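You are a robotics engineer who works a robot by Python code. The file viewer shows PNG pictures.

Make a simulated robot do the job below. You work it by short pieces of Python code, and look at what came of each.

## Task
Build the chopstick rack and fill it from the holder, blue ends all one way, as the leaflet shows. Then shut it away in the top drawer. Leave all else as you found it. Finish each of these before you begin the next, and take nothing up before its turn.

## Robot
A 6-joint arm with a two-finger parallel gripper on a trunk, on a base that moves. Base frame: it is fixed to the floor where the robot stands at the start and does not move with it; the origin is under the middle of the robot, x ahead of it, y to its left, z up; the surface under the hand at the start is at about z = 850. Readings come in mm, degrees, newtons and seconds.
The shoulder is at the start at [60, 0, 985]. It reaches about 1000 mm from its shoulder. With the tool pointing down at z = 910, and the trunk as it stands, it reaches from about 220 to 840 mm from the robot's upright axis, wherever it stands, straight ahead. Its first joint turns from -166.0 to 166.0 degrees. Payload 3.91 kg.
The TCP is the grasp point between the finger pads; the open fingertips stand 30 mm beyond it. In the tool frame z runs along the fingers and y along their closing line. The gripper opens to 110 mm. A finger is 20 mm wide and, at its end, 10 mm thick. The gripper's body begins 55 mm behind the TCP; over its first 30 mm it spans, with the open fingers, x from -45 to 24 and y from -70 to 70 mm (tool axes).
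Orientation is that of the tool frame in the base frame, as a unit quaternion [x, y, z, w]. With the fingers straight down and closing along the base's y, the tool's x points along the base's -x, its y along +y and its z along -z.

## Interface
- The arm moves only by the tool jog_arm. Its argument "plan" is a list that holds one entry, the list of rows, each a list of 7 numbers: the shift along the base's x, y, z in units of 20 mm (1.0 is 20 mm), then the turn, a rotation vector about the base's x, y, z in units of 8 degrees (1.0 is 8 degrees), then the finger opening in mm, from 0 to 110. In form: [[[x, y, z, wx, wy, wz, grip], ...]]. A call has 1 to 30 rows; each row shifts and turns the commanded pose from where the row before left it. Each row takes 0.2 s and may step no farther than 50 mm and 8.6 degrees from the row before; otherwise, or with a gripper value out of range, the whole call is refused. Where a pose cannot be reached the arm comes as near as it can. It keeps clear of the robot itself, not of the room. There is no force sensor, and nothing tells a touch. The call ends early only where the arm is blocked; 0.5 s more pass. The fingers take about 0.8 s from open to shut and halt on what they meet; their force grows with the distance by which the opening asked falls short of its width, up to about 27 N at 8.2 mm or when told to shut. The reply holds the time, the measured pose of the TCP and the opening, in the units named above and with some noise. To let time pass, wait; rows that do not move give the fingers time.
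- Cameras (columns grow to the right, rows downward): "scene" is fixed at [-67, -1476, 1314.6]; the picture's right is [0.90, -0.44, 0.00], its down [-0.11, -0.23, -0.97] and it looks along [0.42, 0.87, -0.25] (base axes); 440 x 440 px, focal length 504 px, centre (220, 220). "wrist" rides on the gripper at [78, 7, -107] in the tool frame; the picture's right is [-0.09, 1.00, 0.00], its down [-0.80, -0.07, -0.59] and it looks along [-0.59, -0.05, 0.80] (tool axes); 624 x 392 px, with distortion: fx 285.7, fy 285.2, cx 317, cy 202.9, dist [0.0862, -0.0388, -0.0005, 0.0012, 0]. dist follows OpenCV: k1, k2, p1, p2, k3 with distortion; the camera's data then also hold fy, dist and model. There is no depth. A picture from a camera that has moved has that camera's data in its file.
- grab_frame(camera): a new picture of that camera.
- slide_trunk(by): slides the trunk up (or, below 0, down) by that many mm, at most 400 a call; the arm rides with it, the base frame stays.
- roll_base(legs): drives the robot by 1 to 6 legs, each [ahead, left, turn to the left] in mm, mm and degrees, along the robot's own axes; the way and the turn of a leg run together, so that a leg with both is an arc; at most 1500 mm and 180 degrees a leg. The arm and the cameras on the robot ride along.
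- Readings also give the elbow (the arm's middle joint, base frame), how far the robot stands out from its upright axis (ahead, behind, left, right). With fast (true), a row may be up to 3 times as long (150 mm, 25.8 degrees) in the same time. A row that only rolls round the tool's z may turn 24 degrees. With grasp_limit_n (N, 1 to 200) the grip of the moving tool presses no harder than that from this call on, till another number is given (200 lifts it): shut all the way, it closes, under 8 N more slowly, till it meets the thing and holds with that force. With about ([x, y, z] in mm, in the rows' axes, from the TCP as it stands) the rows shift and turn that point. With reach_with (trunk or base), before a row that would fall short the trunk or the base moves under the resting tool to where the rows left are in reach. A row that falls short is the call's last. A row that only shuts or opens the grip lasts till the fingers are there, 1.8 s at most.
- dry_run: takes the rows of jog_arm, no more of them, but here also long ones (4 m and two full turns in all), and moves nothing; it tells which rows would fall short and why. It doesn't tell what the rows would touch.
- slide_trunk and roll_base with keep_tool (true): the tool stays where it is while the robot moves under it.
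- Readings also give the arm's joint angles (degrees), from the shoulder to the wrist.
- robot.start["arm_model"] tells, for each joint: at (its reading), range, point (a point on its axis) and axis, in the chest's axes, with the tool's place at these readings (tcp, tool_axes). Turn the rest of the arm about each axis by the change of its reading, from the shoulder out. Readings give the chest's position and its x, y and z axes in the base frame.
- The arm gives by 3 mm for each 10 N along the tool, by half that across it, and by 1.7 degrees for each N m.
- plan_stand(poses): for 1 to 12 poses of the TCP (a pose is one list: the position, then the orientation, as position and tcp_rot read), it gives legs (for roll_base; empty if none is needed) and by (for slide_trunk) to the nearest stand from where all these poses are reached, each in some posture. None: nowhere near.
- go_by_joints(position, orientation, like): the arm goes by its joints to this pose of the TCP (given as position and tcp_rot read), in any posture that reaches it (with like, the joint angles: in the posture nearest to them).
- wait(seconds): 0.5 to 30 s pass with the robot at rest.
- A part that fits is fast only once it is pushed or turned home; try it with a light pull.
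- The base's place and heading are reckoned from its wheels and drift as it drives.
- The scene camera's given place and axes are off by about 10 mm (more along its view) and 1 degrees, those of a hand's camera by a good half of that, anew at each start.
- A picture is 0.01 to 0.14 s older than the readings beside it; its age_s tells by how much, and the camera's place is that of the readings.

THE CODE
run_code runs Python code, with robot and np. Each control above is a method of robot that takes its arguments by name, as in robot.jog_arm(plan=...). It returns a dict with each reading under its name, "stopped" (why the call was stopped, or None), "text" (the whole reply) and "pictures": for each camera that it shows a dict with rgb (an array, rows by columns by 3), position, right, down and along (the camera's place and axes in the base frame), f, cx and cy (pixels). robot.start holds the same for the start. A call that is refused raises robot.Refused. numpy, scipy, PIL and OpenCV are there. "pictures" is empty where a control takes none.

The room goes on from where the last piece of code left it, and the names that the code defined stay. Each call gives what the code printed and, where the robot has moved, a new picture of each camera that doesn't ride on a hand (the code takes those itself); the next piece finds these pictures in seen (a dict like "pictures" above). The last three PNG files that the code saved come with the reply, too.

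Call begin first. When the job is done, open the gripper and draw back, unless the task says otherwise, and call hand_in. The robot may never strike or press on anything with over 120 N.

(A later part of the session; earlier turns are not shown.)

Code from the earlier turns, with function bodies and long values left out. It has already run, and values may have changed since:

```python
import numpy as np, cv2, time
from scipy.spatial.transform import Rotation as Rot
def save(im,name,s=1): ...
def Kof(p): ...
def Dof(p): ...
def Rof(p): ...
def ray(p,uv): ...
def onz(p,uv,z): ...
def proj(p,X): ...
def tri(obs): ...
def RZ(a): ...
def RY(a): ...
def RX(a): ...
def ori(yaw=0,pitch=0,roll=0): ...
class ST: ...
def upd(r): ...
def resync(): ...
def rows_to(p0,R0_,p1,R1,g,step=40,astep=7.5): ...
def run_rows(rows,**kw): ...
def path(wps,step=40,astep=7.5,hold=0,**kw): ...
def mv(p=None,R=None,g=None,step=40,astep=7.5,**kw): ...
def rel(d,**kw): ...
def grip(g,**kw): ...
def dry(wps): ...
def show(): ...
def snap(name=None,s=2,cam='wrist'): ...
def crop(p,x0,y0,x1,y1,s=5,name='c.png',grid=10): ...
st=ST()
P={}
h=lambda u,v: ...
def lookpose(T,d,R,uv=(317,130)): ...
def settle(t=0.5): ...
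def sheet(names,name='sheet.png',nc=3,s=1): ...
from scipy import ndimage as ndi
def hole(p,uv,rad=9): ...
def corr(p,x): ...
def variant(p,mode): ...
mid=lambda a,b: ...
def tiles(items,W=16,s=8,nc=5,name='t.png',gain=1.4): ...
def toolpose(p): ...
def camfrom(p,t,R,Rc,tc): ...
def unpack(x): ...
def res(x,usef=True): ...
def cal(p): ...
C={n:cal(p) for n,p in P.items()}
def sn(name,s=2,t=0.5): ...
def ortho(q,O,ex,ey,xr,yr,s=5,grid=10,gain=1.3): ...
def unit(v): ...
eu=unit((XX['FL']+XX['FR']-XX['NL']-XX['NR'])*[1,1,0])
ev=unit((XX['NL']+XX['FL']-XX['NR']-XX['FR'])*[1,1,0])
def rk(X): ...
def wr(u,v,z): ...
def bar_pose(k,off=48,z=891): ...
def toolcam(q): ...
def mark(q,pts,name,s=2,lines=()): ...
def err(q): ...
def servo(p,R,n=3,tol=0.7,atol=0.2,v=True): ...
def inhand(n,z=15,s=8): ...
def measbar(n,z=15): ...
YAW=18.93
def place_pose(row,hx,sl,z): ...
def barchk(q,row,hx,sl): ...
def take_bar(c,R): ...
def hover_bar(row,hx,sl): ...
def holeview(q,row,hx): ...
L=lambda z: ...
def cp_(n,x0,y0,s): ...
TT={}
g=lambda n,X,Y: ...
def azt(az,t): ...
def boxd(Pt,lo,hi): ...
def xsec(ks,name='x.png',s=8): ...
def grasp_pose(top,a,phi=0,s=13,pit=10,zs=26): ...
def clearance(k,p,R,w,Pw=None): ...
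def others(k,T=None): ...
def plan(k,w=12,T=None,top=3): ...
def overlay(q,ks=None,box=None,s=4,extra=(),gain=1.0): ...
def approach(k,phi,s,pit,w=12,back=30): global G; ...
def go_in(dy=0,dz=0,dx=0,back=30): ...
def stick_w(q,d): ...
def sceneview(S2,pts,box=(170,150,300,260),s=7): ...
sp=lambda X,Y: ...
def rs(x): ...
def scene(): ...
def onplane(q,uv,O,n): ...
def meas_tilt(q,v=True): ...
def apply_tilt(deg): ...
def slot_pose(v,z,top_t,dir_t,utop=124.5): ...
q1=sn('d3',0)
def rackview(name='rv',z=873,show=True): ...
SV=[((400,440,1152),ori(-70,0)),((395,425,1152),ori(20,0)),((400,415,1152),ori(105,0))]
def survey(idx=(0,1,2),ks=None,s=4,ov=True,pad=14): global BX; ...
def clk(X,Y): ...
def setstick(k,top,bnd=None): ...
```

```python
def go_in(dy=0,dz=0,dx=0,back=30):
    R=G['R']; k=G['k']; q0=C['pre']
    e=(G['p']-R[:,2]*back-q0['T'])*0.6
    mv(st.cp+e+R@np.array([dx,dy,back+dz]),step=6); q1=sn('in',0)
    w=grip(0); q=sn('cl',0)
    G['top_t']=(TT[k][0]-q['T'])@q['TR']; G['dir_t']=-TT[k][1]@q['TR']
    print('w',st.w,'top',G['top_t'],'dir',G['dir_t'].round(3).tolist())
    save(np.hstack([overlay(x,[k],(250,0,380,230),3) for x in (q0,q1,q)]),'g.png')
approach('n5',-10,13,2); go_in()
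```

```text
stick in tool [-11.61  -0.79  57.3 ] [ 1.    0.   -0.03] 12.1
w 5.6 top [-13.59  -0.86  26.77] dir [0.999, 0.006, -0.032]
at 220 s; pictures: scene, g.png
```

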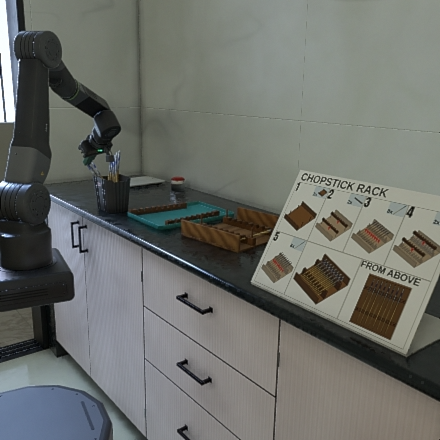

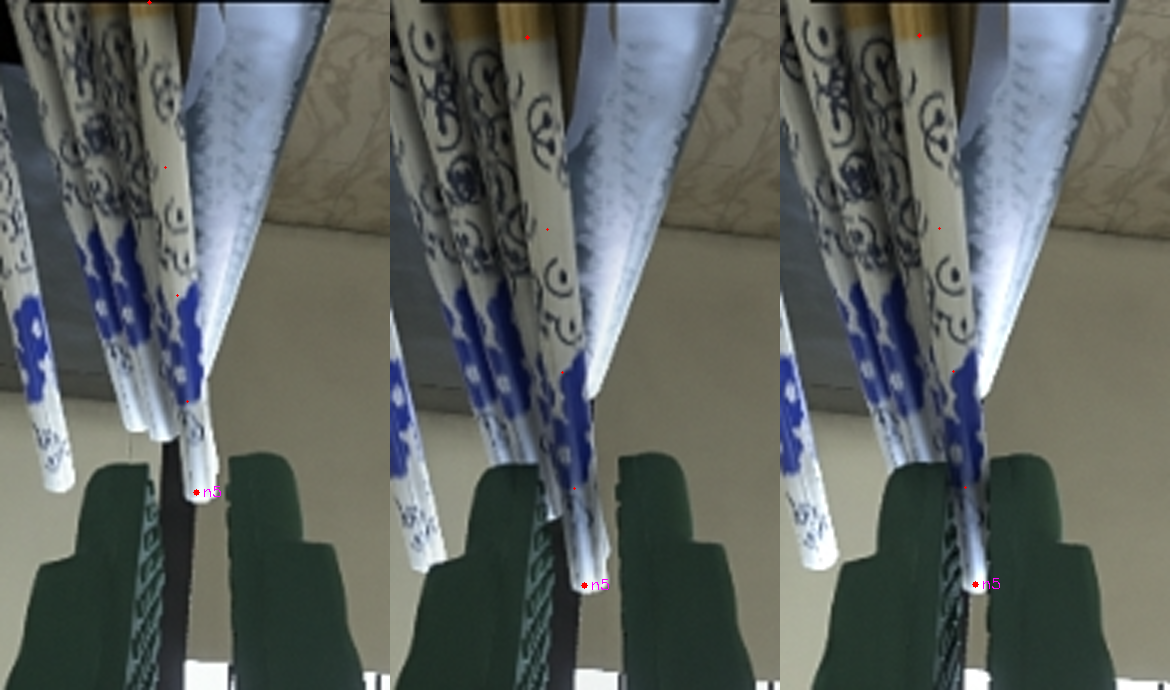

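```python
def extract(L=170):
    a=TT[G['k']][1]
    path([(st.cp+a*70,None,None,10),(st.cp+a*L,None,None,15),(st.cp+a*L+[0,0,90],None,None,20)]); sn('e3',0); G['sc']=scene(); print('out w',st.w)
    return 4<st.w<8
def side(q):
    # lateral offset of the held stick at 45..65 mm ahead of the pads, from its bright edges
    d=unit(G['dir_t']); O=G['top_t']*[1,0,1]; d=unit(d*[1,0,1])
    im=ortho(toolcam(q),O,d,(0,1,0),(0,90),(-12,12),5,grid=0,gain=1).astype(float)
    g=im.max(2); out=[]
    for x in (52,62,72):
        x=x-13-G['top_t'][0]
        pr=np.percentile(g[:,int((x-4)*5):int((x+4)*5)],70,axis=1); gr=np.gradient(ndi.gaussian_filter1d(pr,1))
        c=max((gr[i-h]-gr[i+h],i) for i in range(40,81) for h in (14,15,16,17,18))[1]; out.append(c/5-12)
    return np.array(out)
def to_measure():
    G['top_t'][1]=0;G['dir_t'][1]=0
    _,Rm=slot_pose(0,874,G['top_t'],G['dir_t'])
    path([((560,300,1170),ori(60,15)),((720,-60,1070),Rm)],step=32,astep=6.5)
    q=sn('m',0); sc,b,t,up,d,im=meas_tilt(q); save(im,'sc.png')
    ys=side(q); print('side',ys,'w',st.w)
    ok=sc>10 and abs(b)<25 and 4<st.w<8
    if ok:
        apply_tilt(0.75*np.degrees(b/160)+0.25*t); G['dir_t'][1]=np.clip(np.median(ys)/55,-.03,.03)*0.7
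    return ok
def lay(v,z,utop=123.8):
    ps,Rs_=slot_pose(v,z,G['top_t'],G['dir_t'],utop); h=max(36-(z-874),20)
    path([(ps+[0,0,h+25],Rs_,None,30),(ps+[0,0,h],None,None,12)],astep=6); q=servo(ps+[0,0,h],Rs_,2,1.2,0.35,v=False)
    rel([0,0,-h+12],step=8); rel([0,0,-12],step=4); q2=sn('d2',0); print('laid',rk(stick_w(q2,0)),rk(stick_w(q2,238)),st.w)
    return q,q2
def release(q,q2):
    grip(12); q3=sn('d3',0); rel([0,0,45],step=12); del TT[G['k']]
    return [x['rgb'][:230,240:390] for x in (q,q2,q3)]
if extract():
    print(to_measure())
    save(np.hstack([G['sc']['rgb'][60:230,40:190],cv2.resize(C['m']['rgb'][:255,200:425],(150,170))]),'g.png',3)
```

```text
out w 5.6
score 16 drop at 160: 2.2 (0.8 deg), own slope 1.8, length 239
side [0. 0. 0.] w 5.6
True
at 233 s; pictures: scene, sc.png, g.png
```

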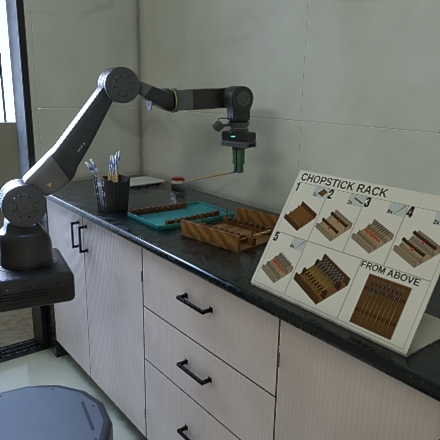

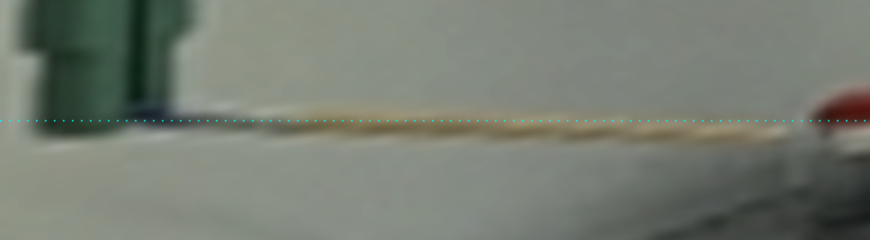

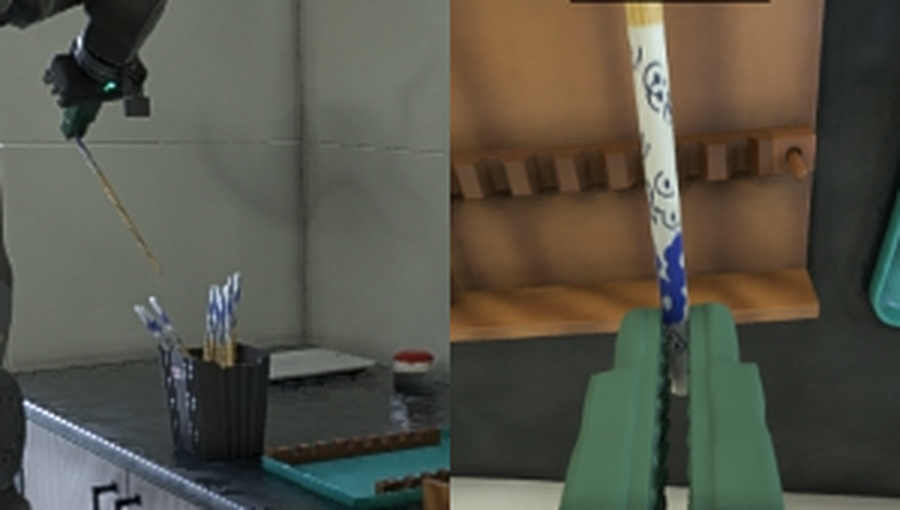

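```python
def rackview(name='rv',z=873,v0=10):
    R=ori(YAW-90,-8); mv(lookpose(wr(0,v0,875),310,R,(317,112)),R,g=110); q=sn(name,0)
    return ortho(q,wr(0,0,z),eu,-ev,(-140,140),(-115,115),2.4,grid=20,gain=1.3)
def hcat(ims):
    Hh=max(i.shape[0] for i in ims); return np.hstack([np.pad(i,((0,Hh-i.shape[0]),(0,4),(0,0))) for i in ims])
def finish(v,z,utop=123.8):
    ims=release(*lay(v,z,utop)); rv=rackview(z=z-1,v0=np.clip(v*0.4,-30,40))
    save(hcat([cv2.resize(i,None,fx=2,fy=2,interpolation=cv2.INTER_CUBIC) for i in ims[1:]]+[rv]),'rv.png')
finish(84,874)
survey(ks=[k for k in TT if k[0]=='n'])
```

```text
laid [123.01  83.16 874.21] [-114.97   84.1   870.99] 5.6
at 258 s; pictures: scene, rv.png, v.png
```

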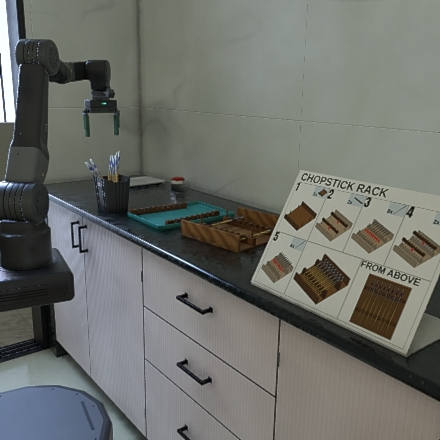

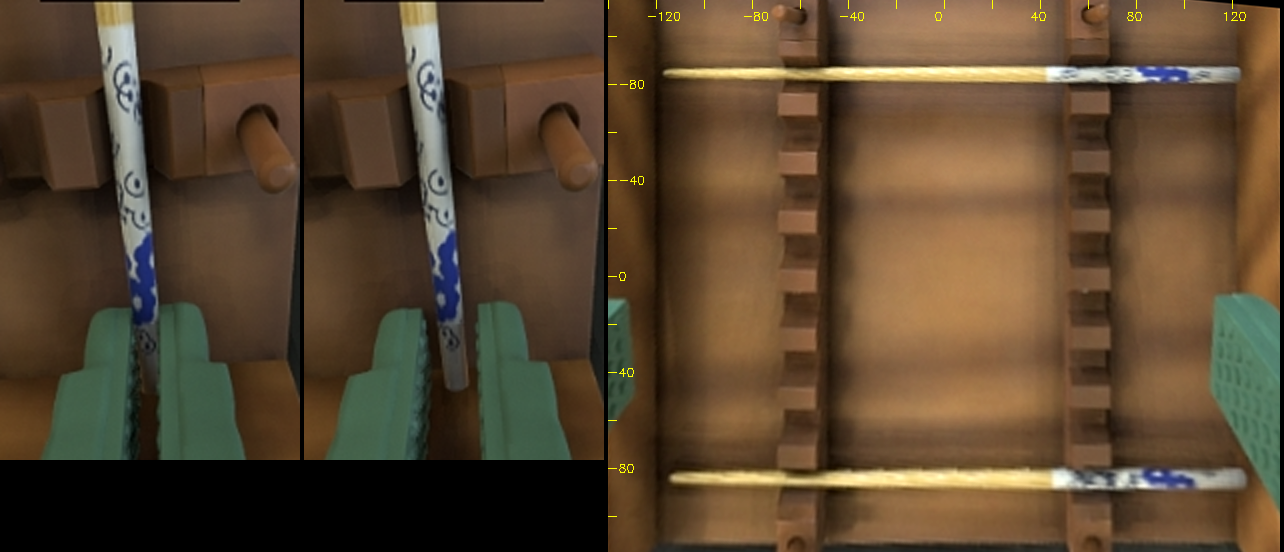

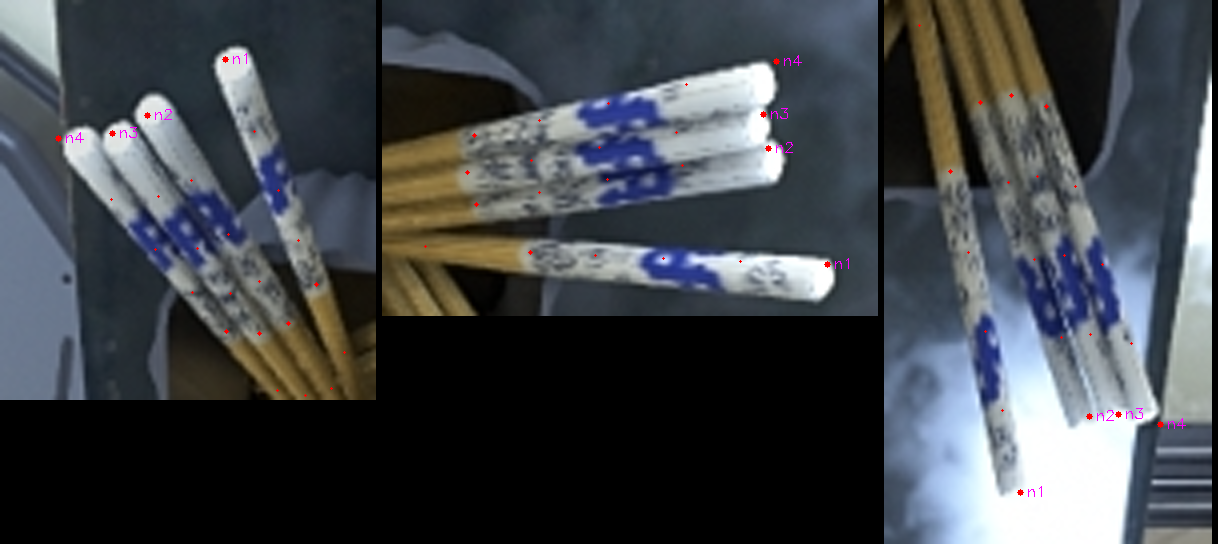

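```python
setstick('n1',[(233,62),(824,280),(1010,490)],[(319,292),(527,256),(951,173)])
setstick('n2',[(153,108),(773,162),(1082,420)],[(291,328),(473,207),(983,104)])
setstick('n3',[(121,134),(760,122),(1112,412)],[(262,338),(462,178),(1010,95)])
setstick('n4',[(82,142),(764,82),(1146,415)],[(232,341),(460,146),(1044,106)])
for k in ['n1','n4','n2','n3']: print(k,plan(k))
for s in (4,8,13):
    print(s,[round(clearance('n1',*grasp_pose(*TT['n1'],phi,s,8),12,others('n1')),1) for phi in (-30,-20,-10,0,10)])
save(xsec([k for k in TT if k[0]=='n']),'x.png')
```

```text
n1 [ 363.28  473.25 1026.93] err 1.1 L 78.9 err 0.5 az 115 tilt 46.1 bottom [435.69 317.69 862.  ]
n2 [ 349.11  459.24 1014.02] err 0.9 L 80.2 err 0.8 az 123 tilt 50.2 bottom [448.72 305.78 861.79]
n3 [ 343.93  454.05 1017.38] err 0.2 L 79.3 err 0.4 az 123 tilt 49.1 bottom [442.43 303.6  861.48]
n4 [ 337.68  451.59 1021.45] err 0.5 L 76.5 err 1.4 az 123 tilt 49.5 bottom [436.92 300.38 866.75]
n1 [(4.3, 0.0, 1.0, 10.0), (4.2, -5.0, 1.0, 10.0), (3.2, 5.0, 1.0, 10.0)]
n4 [(-0.5, -65.0, 13.0, 0.0), (-0.6, -60.0, 13.0, 0.0), (-0.5, -70.0, 13.0, 0.0)]
n2 [(-5.2, -65.0, 13.0, 10.0), (-5.2, -70.0, 13.0, 10.0), (-5.2, -65.0, 13.0, 0.0)]
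n3 [(-4.5, -70.0, 13.0, 10.0), (-4.5, -70.0, 13.0, 20.0), (-4.5, -70.0, 13.0, 0.0)]
4 [np.float64(0.7), np.float64(1.5), np.float64(1.9), np.float64(2.1), np.float64(-3.9)]
8 [np.float64(-1.0), np.float64(-0.3), np.float64(-0.1), np.float64(0.2), np.float64(-4.4)]
13 [np.float64(-1.6), np.float64(-0.9), np.float64(-0.8), np.float64(-0.5), np.float64(-3.9)]
at 258 s; pictures: x.png
```

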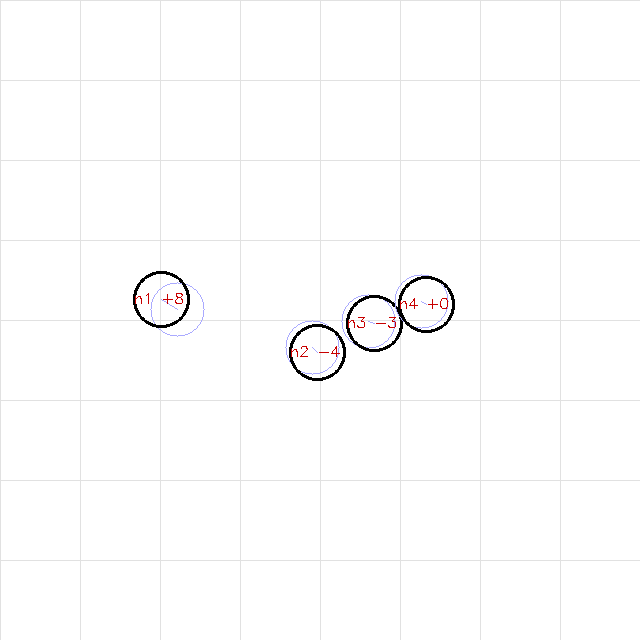

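```python
approach('n1',-8,7,8); go_in(dz=0.5)
```

```text
stick in tool [-6.42 -0.7  56.96] [ 0.99  0.   -0.14] 11.9
w 5.0 top [-6.62  1.24 26.71] dir [0.991, -0.002, -0.137]
at 267 s; pictures: scene, g.png
```

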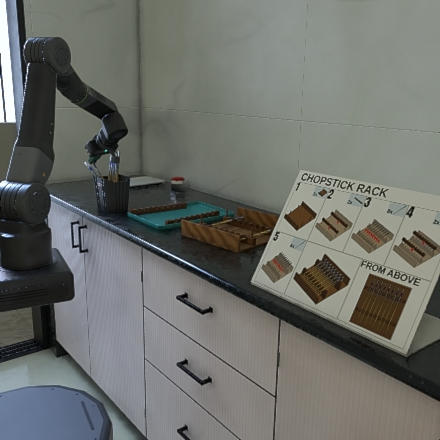

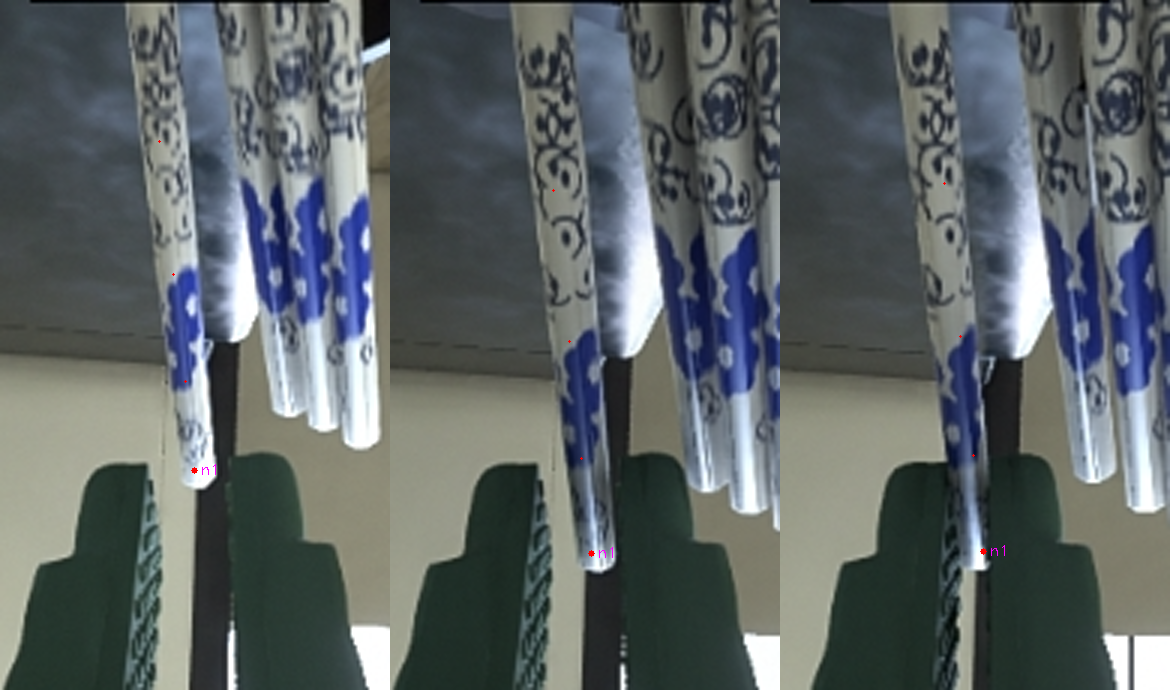

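```python
def cycle(v,z,utop=123.8,ks=None,idx=(0,1,2),s=4):
    if not extract(): print('LOST'); return
    if not to_measure(): print('BAD MEASURE'); return
    utop=min(utop,128-2.8-10-G['top_t'][0]-0.0)
    finish(v,z,utop)
    if TT: survey(idx,[k for k in TT if ks is None or k[0] in ks] or None,s)
cycle(-60,874,ks='n')
```

```text
out w 5.0
score 17 drop at 160: 1.8 (0.6 deg), own slope 1.2, length 238
side [0. 0. 0.] w 5.0
laid [122.5  -59.8  874.74] [-115.47  -58.82  871.01] 5.0
at 305 s; pictures: scene, sc.png, rv.png, v.png
```

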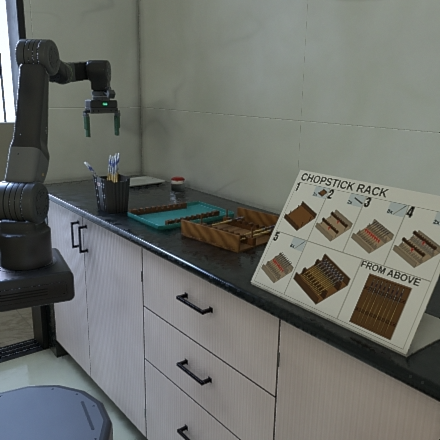

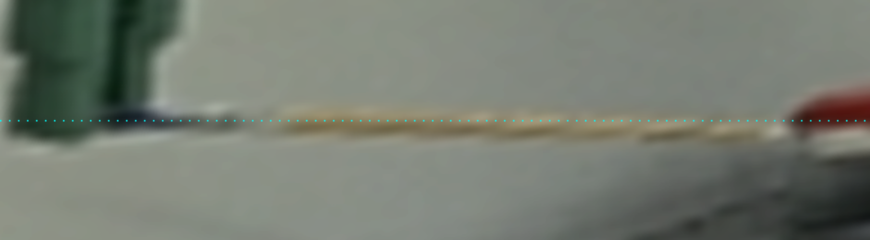

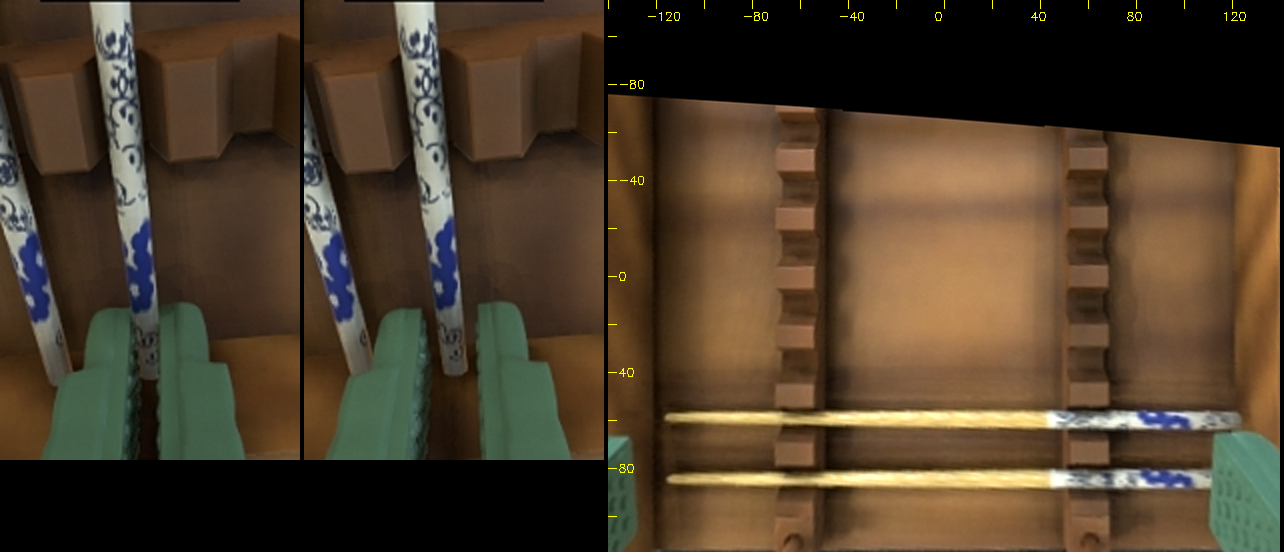

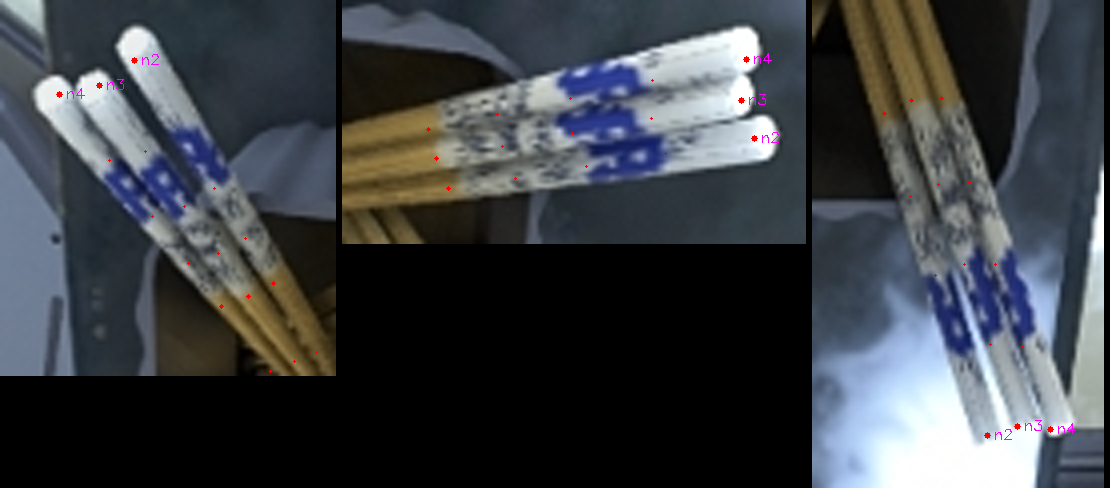

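```python
setstick('n2',[(136,43),(765,137),(985,441)],[(271,270),(470,186),(890,122)])
setstick('n3',[(94,86),(741,96),(1022,426)],[(238,292),(441,152),(918,98)])
setstick('n4',[(52,92),(745,48),(1058,426)],[(211,297),(437,117),(950,100)])
v0,v1,v2=C['v0'],C['v1'],C['v2']
save(np.hstack([ortho(x,(410,360,970),(1,0,0),(0,-1,0),(-90,90),(-100,100),2.5,gain=1.5) for x in (v0,v1,C['s4'])]),'o.png')
for k in ['n4','n2','n3']: print(k,plan(k))
for k,phi in (('n4',-65),('n4',-50),('n2',65),('n2',80)):
    p,R=grasp_pose(*TT[k],phi,12,3); print(k,phi,p,R[:,2],clearance(k,p,R,12,others(k)),dry([(p-R[:,2]*80+[0,0,80],R),(p-R[:,2]*30,R),(p,R),(p+TT[k][1]*170,R),(p+TT[k][1]*170+[0,0,90],R),((560,300,1170),ori(60,15))]))
save(xsec([k for k in TT if k[0]=='n'])[200:440],'x.png')
```

```text
n2 [ 348.72  461.69 1012.03] err 0.1 L 79.6 err 1.6 az 122 tilt 50.0 bottom [446.3  307.66 859.06]
n3 [ 343.14  453.72 1017.89] err 0.2 L 81.4 err 0.9 az 123 tilt 47.8 bottom [438.1  305.18 858.  ]
n4 [ 336.17  451.14 1020.4 ] err 0.3 L 80.4 err 0.4 az 123 tilt 48.1 bottom [433.04 302.83 861.46]
n4 [(-0.4, -70.0, 13.0, 0.0), (-0.6, -65.0, 13.0, 0.0), (-0.8, -60.0, 13.0, 0.0)]
n2 [(-6.4, -60.0, 13.0, 10.0), (-6.3, -60.0, 13.0, 0.0), (-6.5, -65.0, 13.0, 10.0)]
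n3 [(-5.4, 25.0, 8.0, 0.0), (-5.3, 25.0, 4.0, 0.0), (-5.8, 20.0, 8.0, 0.0)]
n4 -65 [ 325.91  423.81 1019.64] [ 0.58  0.76 -0.28] -1.0629145063793017 would fall short: row 3, 4, 5, 6 (row 3: the arm can't take that pose from this posture; short by 29.0 mm and 16.0 degrees; another posture of the arm reaches the last pose; with reach_with the robot looks for a place from which the rows are in reach)
n4 -50 [ 331.05  422.61 1023.9 ] [ 0.38  0.81 -0.44] -1.8709801776202695 would fall short: row 4, 6, 7, 8, 9, 10 (row 4: the arm can't take that pose from this posture; short by 97.0 mm and 1.0 degrees; another posture of the arm reaches the last pose; with reach_with the robot looks for a place from which the rows are in reach)
n2 65 [ 377.85  459.68 1011.85] [-0.93 -0.22 -0.29] -16.76026944354764 would fall short: row 2, 3, 4, 5, 6, 7, 8, 9 (row 2: joint 5 at its end (1 is at the shoulder); short by 28.0 mm and 26.0 degrees; another posture of the arm reaches the last pose; with reach_with the robot looks for a place from which the rows are in reach)
n2 80 [ 377.35  464.28 1006.9 ] [-0.91 -0.4  -0.1 ] -23.814042593694616 would fall short: row 2, 3, 4, 5, 6, 7, 8, 9, 10, 11 (row 2: joint 5 at its end (1 is at the shoulder); short by 23.0 mm and 20.0 degrees; another posture of the arm reaches the last pose; with reach_with the robot looks for a place from which the rows are in reach)
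at 305 s; pictures: scene, o.png, x.png
```

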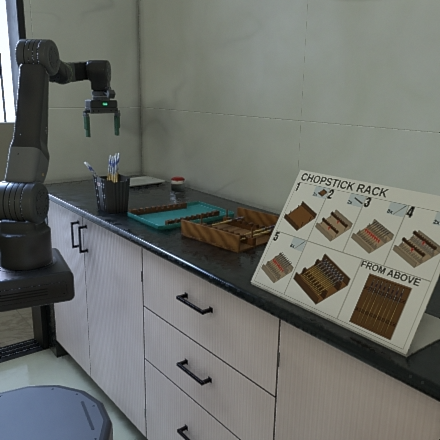

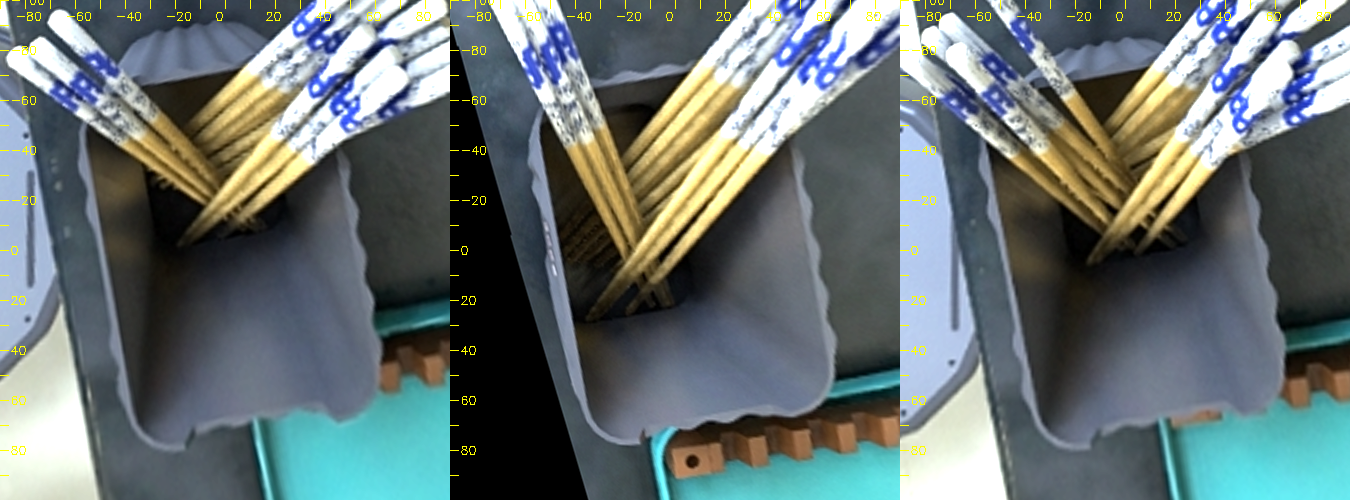

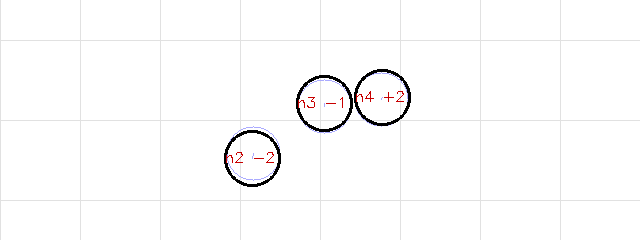

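```python
AM=robot.start['arm_model']; JI=[0,1,3,4,5,6]
Jp=np.array(AM['point'])[JI];Ja=np.array([unit(AM['axis'][i]) for i in JI]);J0=np.array(AM['at'])[JI];JR=np.array(AM['range'])[JI]
Tt=np.array(AM['tcp']);TRr=Rot.from_matrix(np.array(AM['tool_axes']).T).as_matrix()
def fk(j,full=False):
    R=np.eye(3);t=np.zeros(3);ax=[];pt=[]
    for p,a,d in zip(Jp,Ja,np.array(j)-J0):
        ax.append(R@a);pt.append(R@p+t)
        M=Rot.from_rotvec(a*d,degrees=True).as_matrix(); t=R@(p-M@p)+t; R=R@M
    cp=np.array(st.r['chest position']);cR=np.array(st.r['chest axes']).T
    o=(cp+cR@(R@Tt+t),cR@R@TRr)
    return o+(np.array(ax)@cR.T,cp+np.array(pt)@cR.T) if full else o
def jnow(): return np.array(st.r['joint angles'])[JI]
def ik(p,R,j):
    j=np.array(j,float)
    for it in range(25):
        pp,RR,ax,pt=fk(j,True); e=np.r_[p-pp,200*Rot.from_matrix(R@RR.T).as_rotvec()]
        if np.linalg.norm(e)<0.05: break
        J=np.vstack([np.cross(ax,pp-pt).T,200*ax.T]); d=J.T@np.linalg.solve(J@J.T+25*np.eye(6),e)
        j+=np.degrees(d)*min(1,0.3/np.abs(d).max()); j=np.clip(j,JR[:,0],JR[:,1])
    return j,np.linalg.norm(e)
def jpath(wps,v=False):
    j=jnow();p,R=st.cp,st.cR;Js=[];E=0
    for p1,R1 in wps:
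        p1=np.array(p1,float); rv=Rot.from_matrix(R1@R.T).as_rotvec(); n=int(max(np.linalg.norm(p1-p)/40,np.linalg.norm(rv)/.13))+1
        for i in range(1,n+1):
            j,e=ik(p+(p1-p)*i/n,Rot.from_rotvec(rv*i/n).as_matrix()@R,j); Js.append(j);E=max(E,e)
        if v: print('  ',j.round(0),round(e,1))
        p,R=p1,R1
    Js=np.array(Js); return 'err %.1f min|j5| %.0f j4 %.0f..%.0f j6 %.0f..%.0f maxstep %.0f'%(E,np.abs(Js[:,4]).min(),Js[:,3].min(),Js[:,3].max(),Js[:,5].min(),Js[:,5].max(),np.abs(np.diff(Js,axis=0)).max())
print(fk(jnow())[0],st.p)
def pickwps(k,phi,s,pit,zs=26):
    p,R=grasp_pose(*TT[k],phi,s,pit,zs); hi=p-R[:,2]*80; hi[2]=max(hi[2],1130); a=TT[k][1]
    return [(hi,R),(p-R[:,2]*30,R),(p,R),(p+a*170,R),(p+a*170+[0,0,90],R),((560,300,1170),ori(60,15))]
for phi in (-20,-30,-40,-50,-65):
  for pit in (0,-8):
    w=pickwps('n4',phi,13,pit,27); print(phi,pit,round(clearance('n4',*w[2],10.5,others('n4')),1),jpath(w))
jpath(pickwps('n4',-40,13,0),True)
```

```text
[ 398.25  416.2  1152.68] [ 399.9  416.7 1151.6]
-20 0 -3.2 err 0.0 min|j5| 42 j4 4..49 j6 -96..-25 maxstep 9
-20 -8 -4.4 err 0.0 min|j5| 41 j4 3..34 j6 -80..-25 maxstep 8
-30 0 -2.1 err 0.0 min|j5| 27 j4 3..53 j6 -99..-25 maxstep 11
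-30 -8 -3.3 err 0.0 min|j5| 26 j4 2..30 j6 -74..-25 maxstep 10
-40 0 -1.2 err 0.0 min|j5| 10 j4 -15..63 j6 -108..-18 maxstep 25
-40 -8 -2.3 err 0.0 min|j5| 8 j4 -23..9 j6 -49..-10 maxstep 20
-50 0 -0.4 err 205.4 min|j5| 0 j4 -43..164 j6 -172..3 maxstep 74
-50 -8 -1.5 err 151.9 min|j5| 0 j4 -164..0 j6 -46..163 maxstep 65
-65 0 0.4 err 80.4 min|j5| 3 j4 -164..6 j6 -46..140 maxstep 81
-65 -8 -0.7 err 0.0 min|j5| 20 j4 -159..6 j6 -45..118 maxstep 31
   [-56.  -0. 104.  32.  25. -74.] 0.0
   [ -54.   13.  104.   58.   17. -102.] 0.0
   [ -54.   17.  102.   63.   16. -108.] 0.0
   [-76.  16.  95. -15.  15. -18.] 0.0
   [-77.  12.  83.  -8.  30. -26.] 0.0
   [-35.  30.  54.   6.  83. -25.] 0.0
at 305 s; pictures: none, as the robot has not moved
```

```python
def approach(k,phi,s,pit,w=12,back=30,zs=26):
    global G
    p,R=grasp_pose(*TT[k],phi,s,pit,zs); G=dict(k=k,p=p,R=R,s=s,pit=pit,w=w)
    print(jpath(pickwps(k,phi,s,pit,zs)))
    pre=p-R[:,2]*back; hi=p-R[:,2]*80; hi[2]=max(hi[2],1130)
    path([(hi,R,w),(pre,R,w,12)],astep=6); servo(pre,R,1,1.0,0.5,v=False); q=sn('pre',0)
    print('stick in tool',(TT[k][0]-q['T'])@q['TR'],-TT[k][1]@q['TR'],st.w)
    return q
approach('n4',-33,13,0,w=11); go_in()
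```

```text
err 0.0 min|j5| 23 j4 3..55 j6 -101..-25 maxstep 13
stick in tool [-11.37  -0.73  56.87] [ 1. -0. -0.] 11.2
w 5.5 top [-13.8    0.39  25.9 ] dir [1.0, -0.001, 0.001]
at 314 s; pictures: scene, g.png
```

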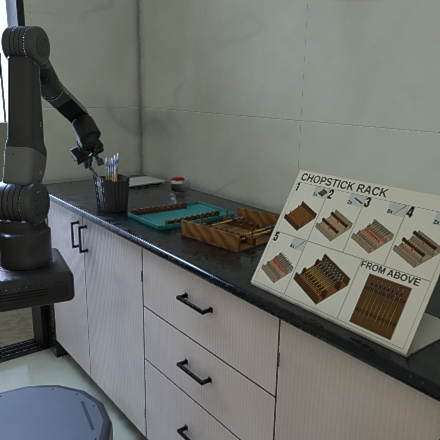

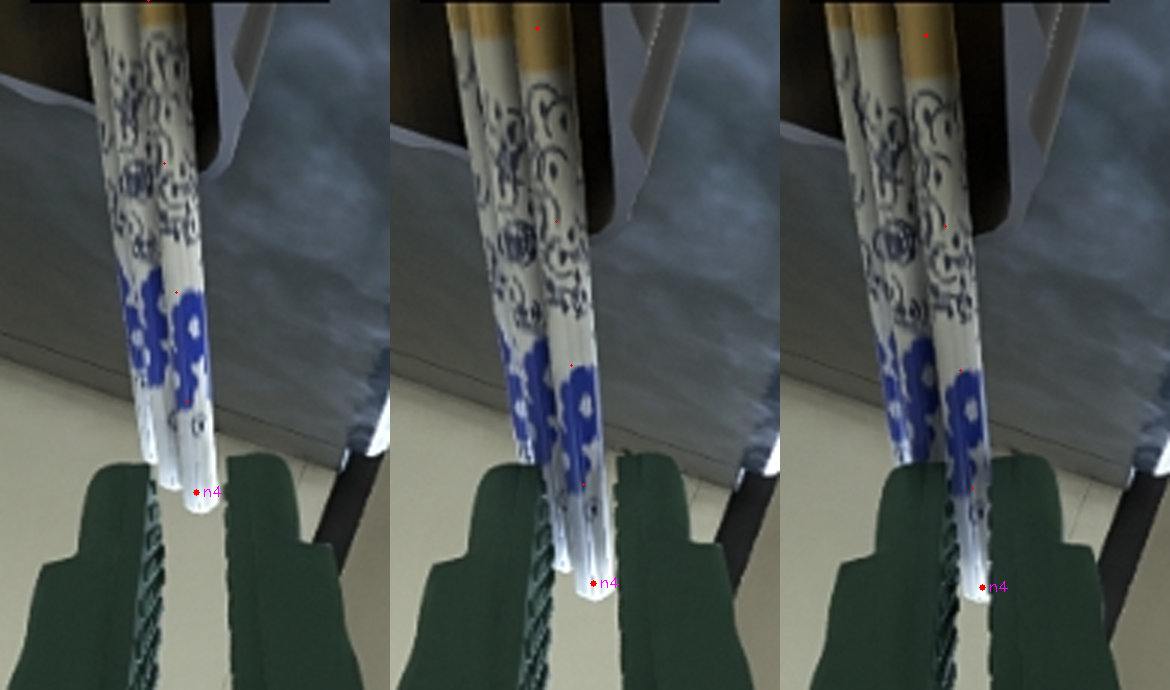

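```python
def along(q):
    d=unit(G['dir_t']*[1,0,1]); O=G['top_t']*[1,0,1]
    im=ortho(toolcam(q),O,d,(0,1,0),(60,95),(-1.5,1.5),5,grid=0,gain=1).astype(float)
    ok=im.sum(2).min(0)>60; r=np.median(im[...,2]/(im[...,0]+1),axis=0); i=np.where(ok&(r<0.68))[0]
    i=[k for k in i if (r[k:k+6]<0.68).all() and ok[k:k+6].all()]
    return None if len(i)==0 else 60+i[0]/5
print(along(C['cl']))
_tm=to_measure
def to_measure():
    ok=_tm(); b=along(C['m']); print('band edge',b)
    if b is not None and abs(b-80)<8: G['top_t'][0]+=(b-80.0)*0.8
    return ok
cycle(60,874,ks='n')
```

```text
76.8
out w 5.5
score 16 drop at 160: 3.0 (1.1 deg), own slope 0.5, length 237
side [0.2 0.2 0.2] w 5.5
band edge 76.8
laid [123.28  60.12 874.41] [-114.71   58.98  872.87] 5.9
  dev [-3.4  3.6 -0.4] 0.33 
  dev [-3.2  2.5 -1. ] 0.62
at 350 s; pictures: scene, sc.png, rv.png, v.png
```

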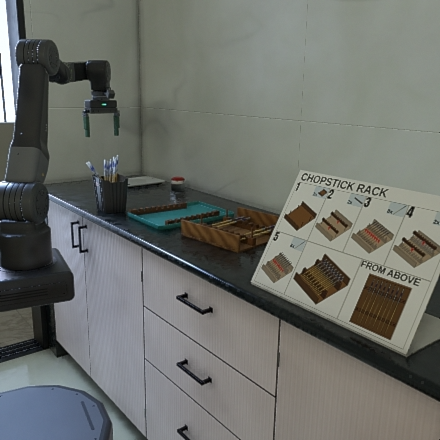

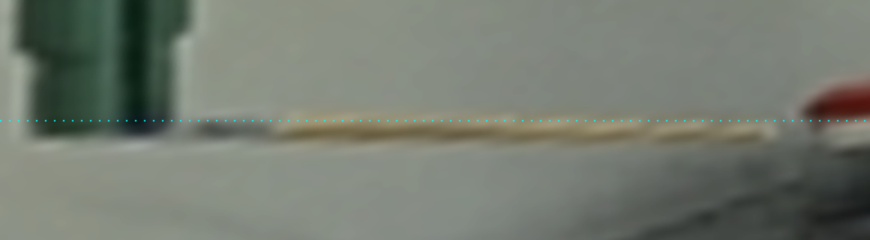

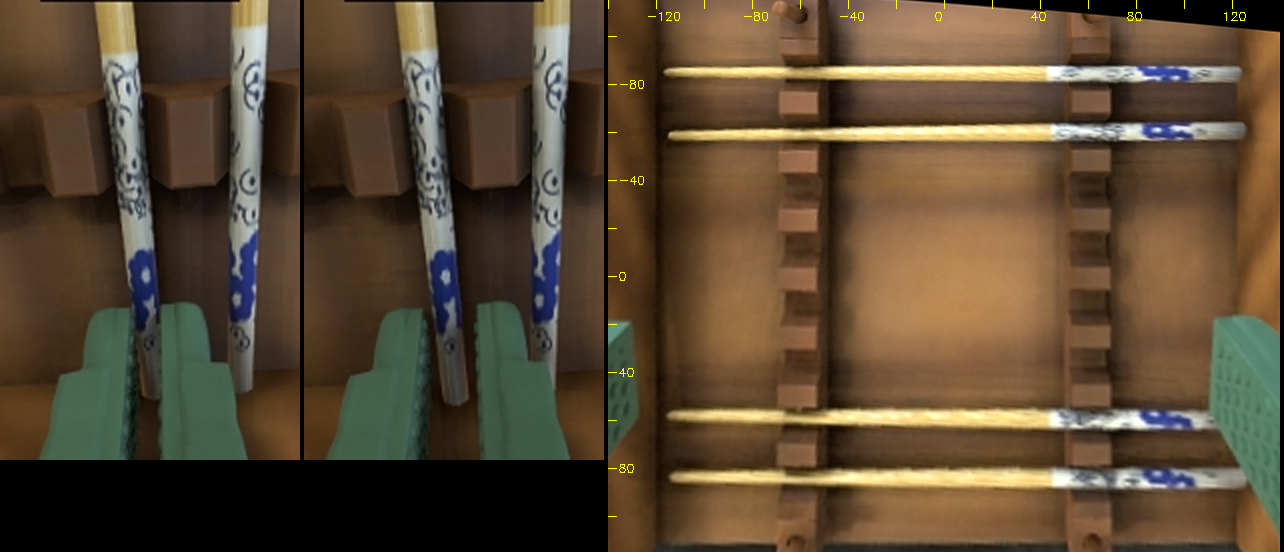

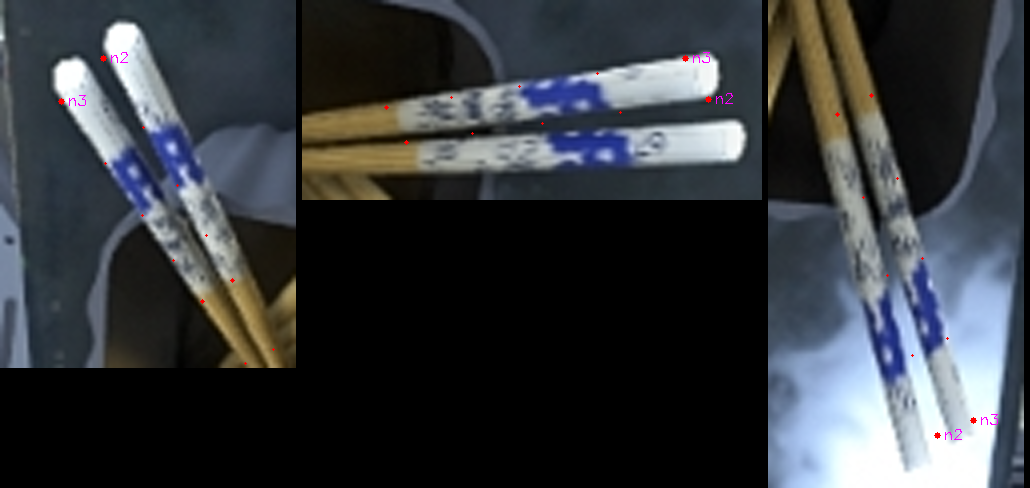

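```python
setstick('n3',[(70,73),(706,76),(960,435)],[(209,292),(398,115),(870,115)])
setstick('n2',[(122,38),(733,141),(917,470)],[(235,280),(416,157),(836,142)])
for n in ['m','d2','d3','rv','v0','v1','v2']: print(n,C[n]['T']-P[n]['cmd'])
print(st.r['text'])
def reshow(ks=None,s=4,ov=True,pad=14,idx=(0,1,2)):
    global BX
    ims=[];BX=[];X0=0; ks=list(TT) if ks is None else ks
    for i in idx:
        q=C['v%d'%i]
        uv=proj(q,np.array([TT[k][0]-TT[k][1]*d for k in ks for d in (0,90)]))
        lo=np.maximum(uv.min(0)-pad,0).astype(int); hi=np.minimum(uv.max(0)+pad,[624,270]).astype(int)
        ims.append(overlay(q,ks if ov else [],(*lo,*hi),s)); BX.append((q,X0,lo,s)); X0+=ims[-1].shape[1]+4
    save(hcat(ims),'v.png')
reshow([k for k in TT if k[0]=='f'],pad=28)
```

```text
n3 [ 344.52  458.58 1017.02] err 0.8 L 79.2 err 1.0 az 121 tilt 50.0 bottom [438.66 302.33 864.15]
n2 [ 352.77  467.33 1019.88] err 0.4 L 79.7 err 0.6 az 118 tilt 51.1 bottom [440.42 304.18 870.41]
m [-1.97  2.3  -1.44]
d2 [-1.93  1.75  0.14]
d3 [-1.98  2.6   0.1 ]
rv [-1.53  1.43 -0.3 ]
v0 [-3.6   1.86  0.16]
v1 [-2.69  1.43  0.12]
v2 [-2.74  2.39 -0.56]
time: 349.7
position: [396.7, 417.6, 1151.0]
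tcp_rot: [0.794, -0.607, 0.001, 0.002]
grip_width: 109.7
joint angles: [-58.0, 29.7, 0.0, 56.4, -0.1, 94.0, -47.3]
elbow: [150.6, 143.4, 1382.0]
trunk travel left (down, up): [-400.0, 140.0]
robot x, y, heading: [-1.8, -0.4, 0.1]
stands out: [468.0, 280.0, 499.0, 280.0]
chest position: [1.2, 1.4, 984.5]
chest axes: [[1.0, 0.0, -0.0005], [0.0, 1.0, -0.0014], [0.0005, 0.0014, 1.0]]
at 350 s; pictures: v.png
```

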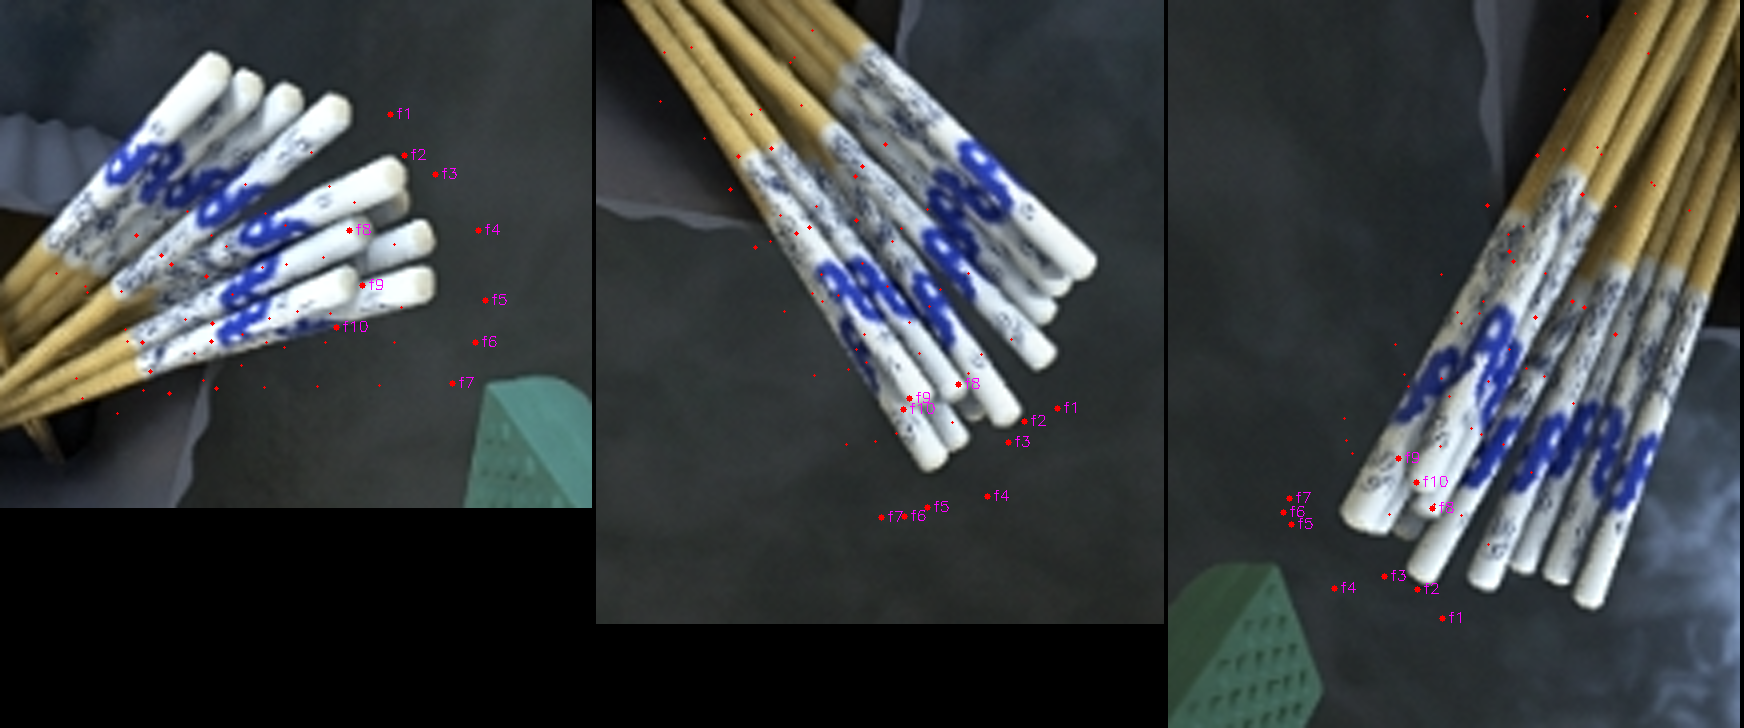

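```python
st.cp=st.cp+np.array([-2.3,1.9,0])
setstick('f1',[(214,64),(1085,268),(1590,597)],[(57,243),(860,52),(1697,292)])
setstick('f2',[(249,81),(1060,284),(1559,575)])
setstick('f3',[(290,96),(1046,314),(1523,563)])
setstick('f8',[(338,107),(1045,358),(1484,579)],[(120,290),(829,131),(1612,270)])
setstick('f4',[(396,170),(1009,415),(1421,571)])
setstick('f5',[(403,200),(972,410),(1410,530)])
setstick('f6',[(424,235),(958,440),(1378,524)])
setstick('f7',[(425,282),(935,461),(1358,518)])
setstick('f9',[(360,237),(953,391),(1432,506)],[(133,334),(778,150),(1592,202)])
setstick('f10',[(344,284),(912,400),(1430,482)],[(138,361),(749,158),(1567,175)])
save(np.hstack([xsec([k for k in TT if k[0]==b]) for b in 'fn'])[120:520],'x.png')
def plan(k,w=11.5,T=None,top=3,phis=range(-35,41,5)):
    T=T or TT; Pw=others(k,T); out=[]
    for phi in phis:
        for s in (3,6,9,13):
            for pit in (0,5,10,20):
                p,R=grasp_pose(*T[k],phi,s,pit); c=clearance(k,p,R,w,Pw)
                out.append((min(c,3)-abs(phi)*0.015+s*0.1-abs(pit-5)*0.03,round(c,1),phi,s,pit))
    out.sort(reverse=True); return [tuple(map(float,o[1:])) for o in out[:top]]
for k in TT: print(k,plan(k))
```

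```text
f1 [ 418.58  478.91 1021.52] err 1.1 L 80.2 err 0.8 az 76 tilt 46.2 bottom [376.39 312.41 856.77]
f2 [ 426.5   477.07 1016.19] err 0.7 az 72 tilt 41.8 bottom [377.28 326.12 838.9 ]
f3 [ 435.15  476.63 1014.89] err 0.9 az 67 tilt 43.6 bottom [370.7  325.55 842.66]
f8 [ 442.68  478.36 1022.02] err 0.9 L 78.5 err 1.1 az 71 tilt 52.5 bottom [382.68 299.42 877.02]
f4 [ 454.45  472.95 1031.81] err 0.7 az 60 tilt 38.5 bottom [380.39 344.74 845.47]
f5 [ 459.26  466.71 1025.66] err 2.1 az 59 tilt 40.4 bottom [380.16 334.31 844.4 ]
f6 [ 464.05  463.64 1032.11] err 1.6 az 57 tilt 38.7 bottom [383.54 338.58 846.31]
f7 [ 465.22  458.05 1041.11] err 1.1 az 65 tilt 37.6 bottom [404.98 325.89 852.56]
f9 [ 453.91  459.32 1028.18] err 1.6 L 80.1 err 1.4 az 65 tilt 45.0 bottom [383.87 306.17 860.  ]
f10 [ 453.68  450.77 1034.25] err 2.2 L 80.5 err 1.7 az 69 tilt 40.7 bottom [396.97 306.47 853.68]
f1 [(0.6, -35.0, 13.0, 0.0), (0.4, -35.0, 13.0, 5.0), (0.1, -30.0, 13.0, 5.0)]
f2 [(-7.7, -10.0, 13.0, 5.0), (-7.6, -10.0, 13.0, 10.0), (-7.7, -10.0, 13.0, 0.0)]
f3 [(-7.7, 20.0, 13.0, 5.0), (-7.7, 20.0, 13.0, 0.0), (-7.7, 20.0, 9.0, 5.0)]
f4 [(-5.2, -25.0, 3.0, 5.0), (-5.1, -25.0, 3.0, 0.0), (-5.2, -30.0, 3.0, 0.0)]
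f5 [(-8.2, -5.0, 13.0, 5.0), (-8.2, -5.0, 13.0, 0.0), (-8.2, -5.0, 13.0, 10.0)]
f6 [(-5.3, 30.0, 3.0, 0.0), (-5.6, 25.0, 3.0, 0.0), (-6.0, 35.0, 3.0, 0.0)]
f7 [(-1.6, 0.0, 3.0, 0.0), (-1.6, 5.0, 3.0, 0.0), (-1.6, -5.0, 3.0, 0.0)]
f8 [(-6.9, -25.0, 13.0, 5.0), (-6.9, -25.0, 13.0, 10.0), (-7.1, -25.0, 13.0, 0.0)]
f9 [(-7.8, -15.0, 13.0, 5.0), (-7.8, -20.0, 13.0, 5.0), (-8.0, -10.0, 13.0, 5.0)]
f10 [(-0.9, -15.0, 13.0, 0.0), (-1.0, -15.0, 13.0, 5.0), (-0.9, -20.0, 13.0, 0.0)]
n2 [(-1.9, 30.0, 9.0, 0.0), (-1.9, 30.0, 6.0, 0.0), (-1.8, 30.0, 3.0, 0.0)]
n3 [(-1.8, -35.0, 13.0, 0.0), (-1.7, -35.0, 9.0, 0.0), (-1.6, -35.0, 6.0, 0.0)]
at 350 s; pictures: x.png
```

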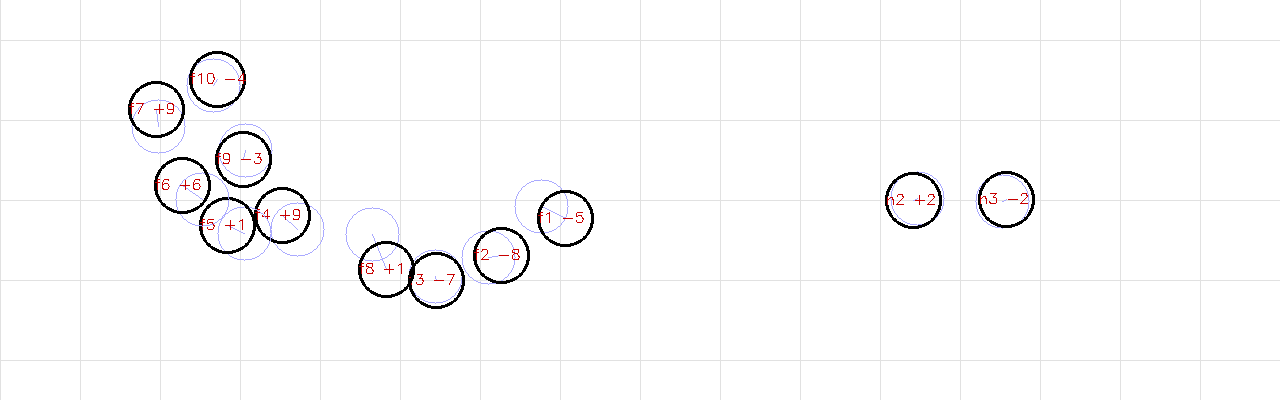

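```python
approach('n3',-34,12,1,w=11); go_in()
```

```text
err 0.0 min|j5| 19 j4 2..52 j6 -96..-25 maxstep 15
stick in tool [-11.53   0.2   55.64] [ 1.    0.   -0.02] 11.0
w 5.8 top [-10.91   0.09  26.65] dir [1.0, -0.003, -0.016]
at 359 s; pictures: scene, g.png
```

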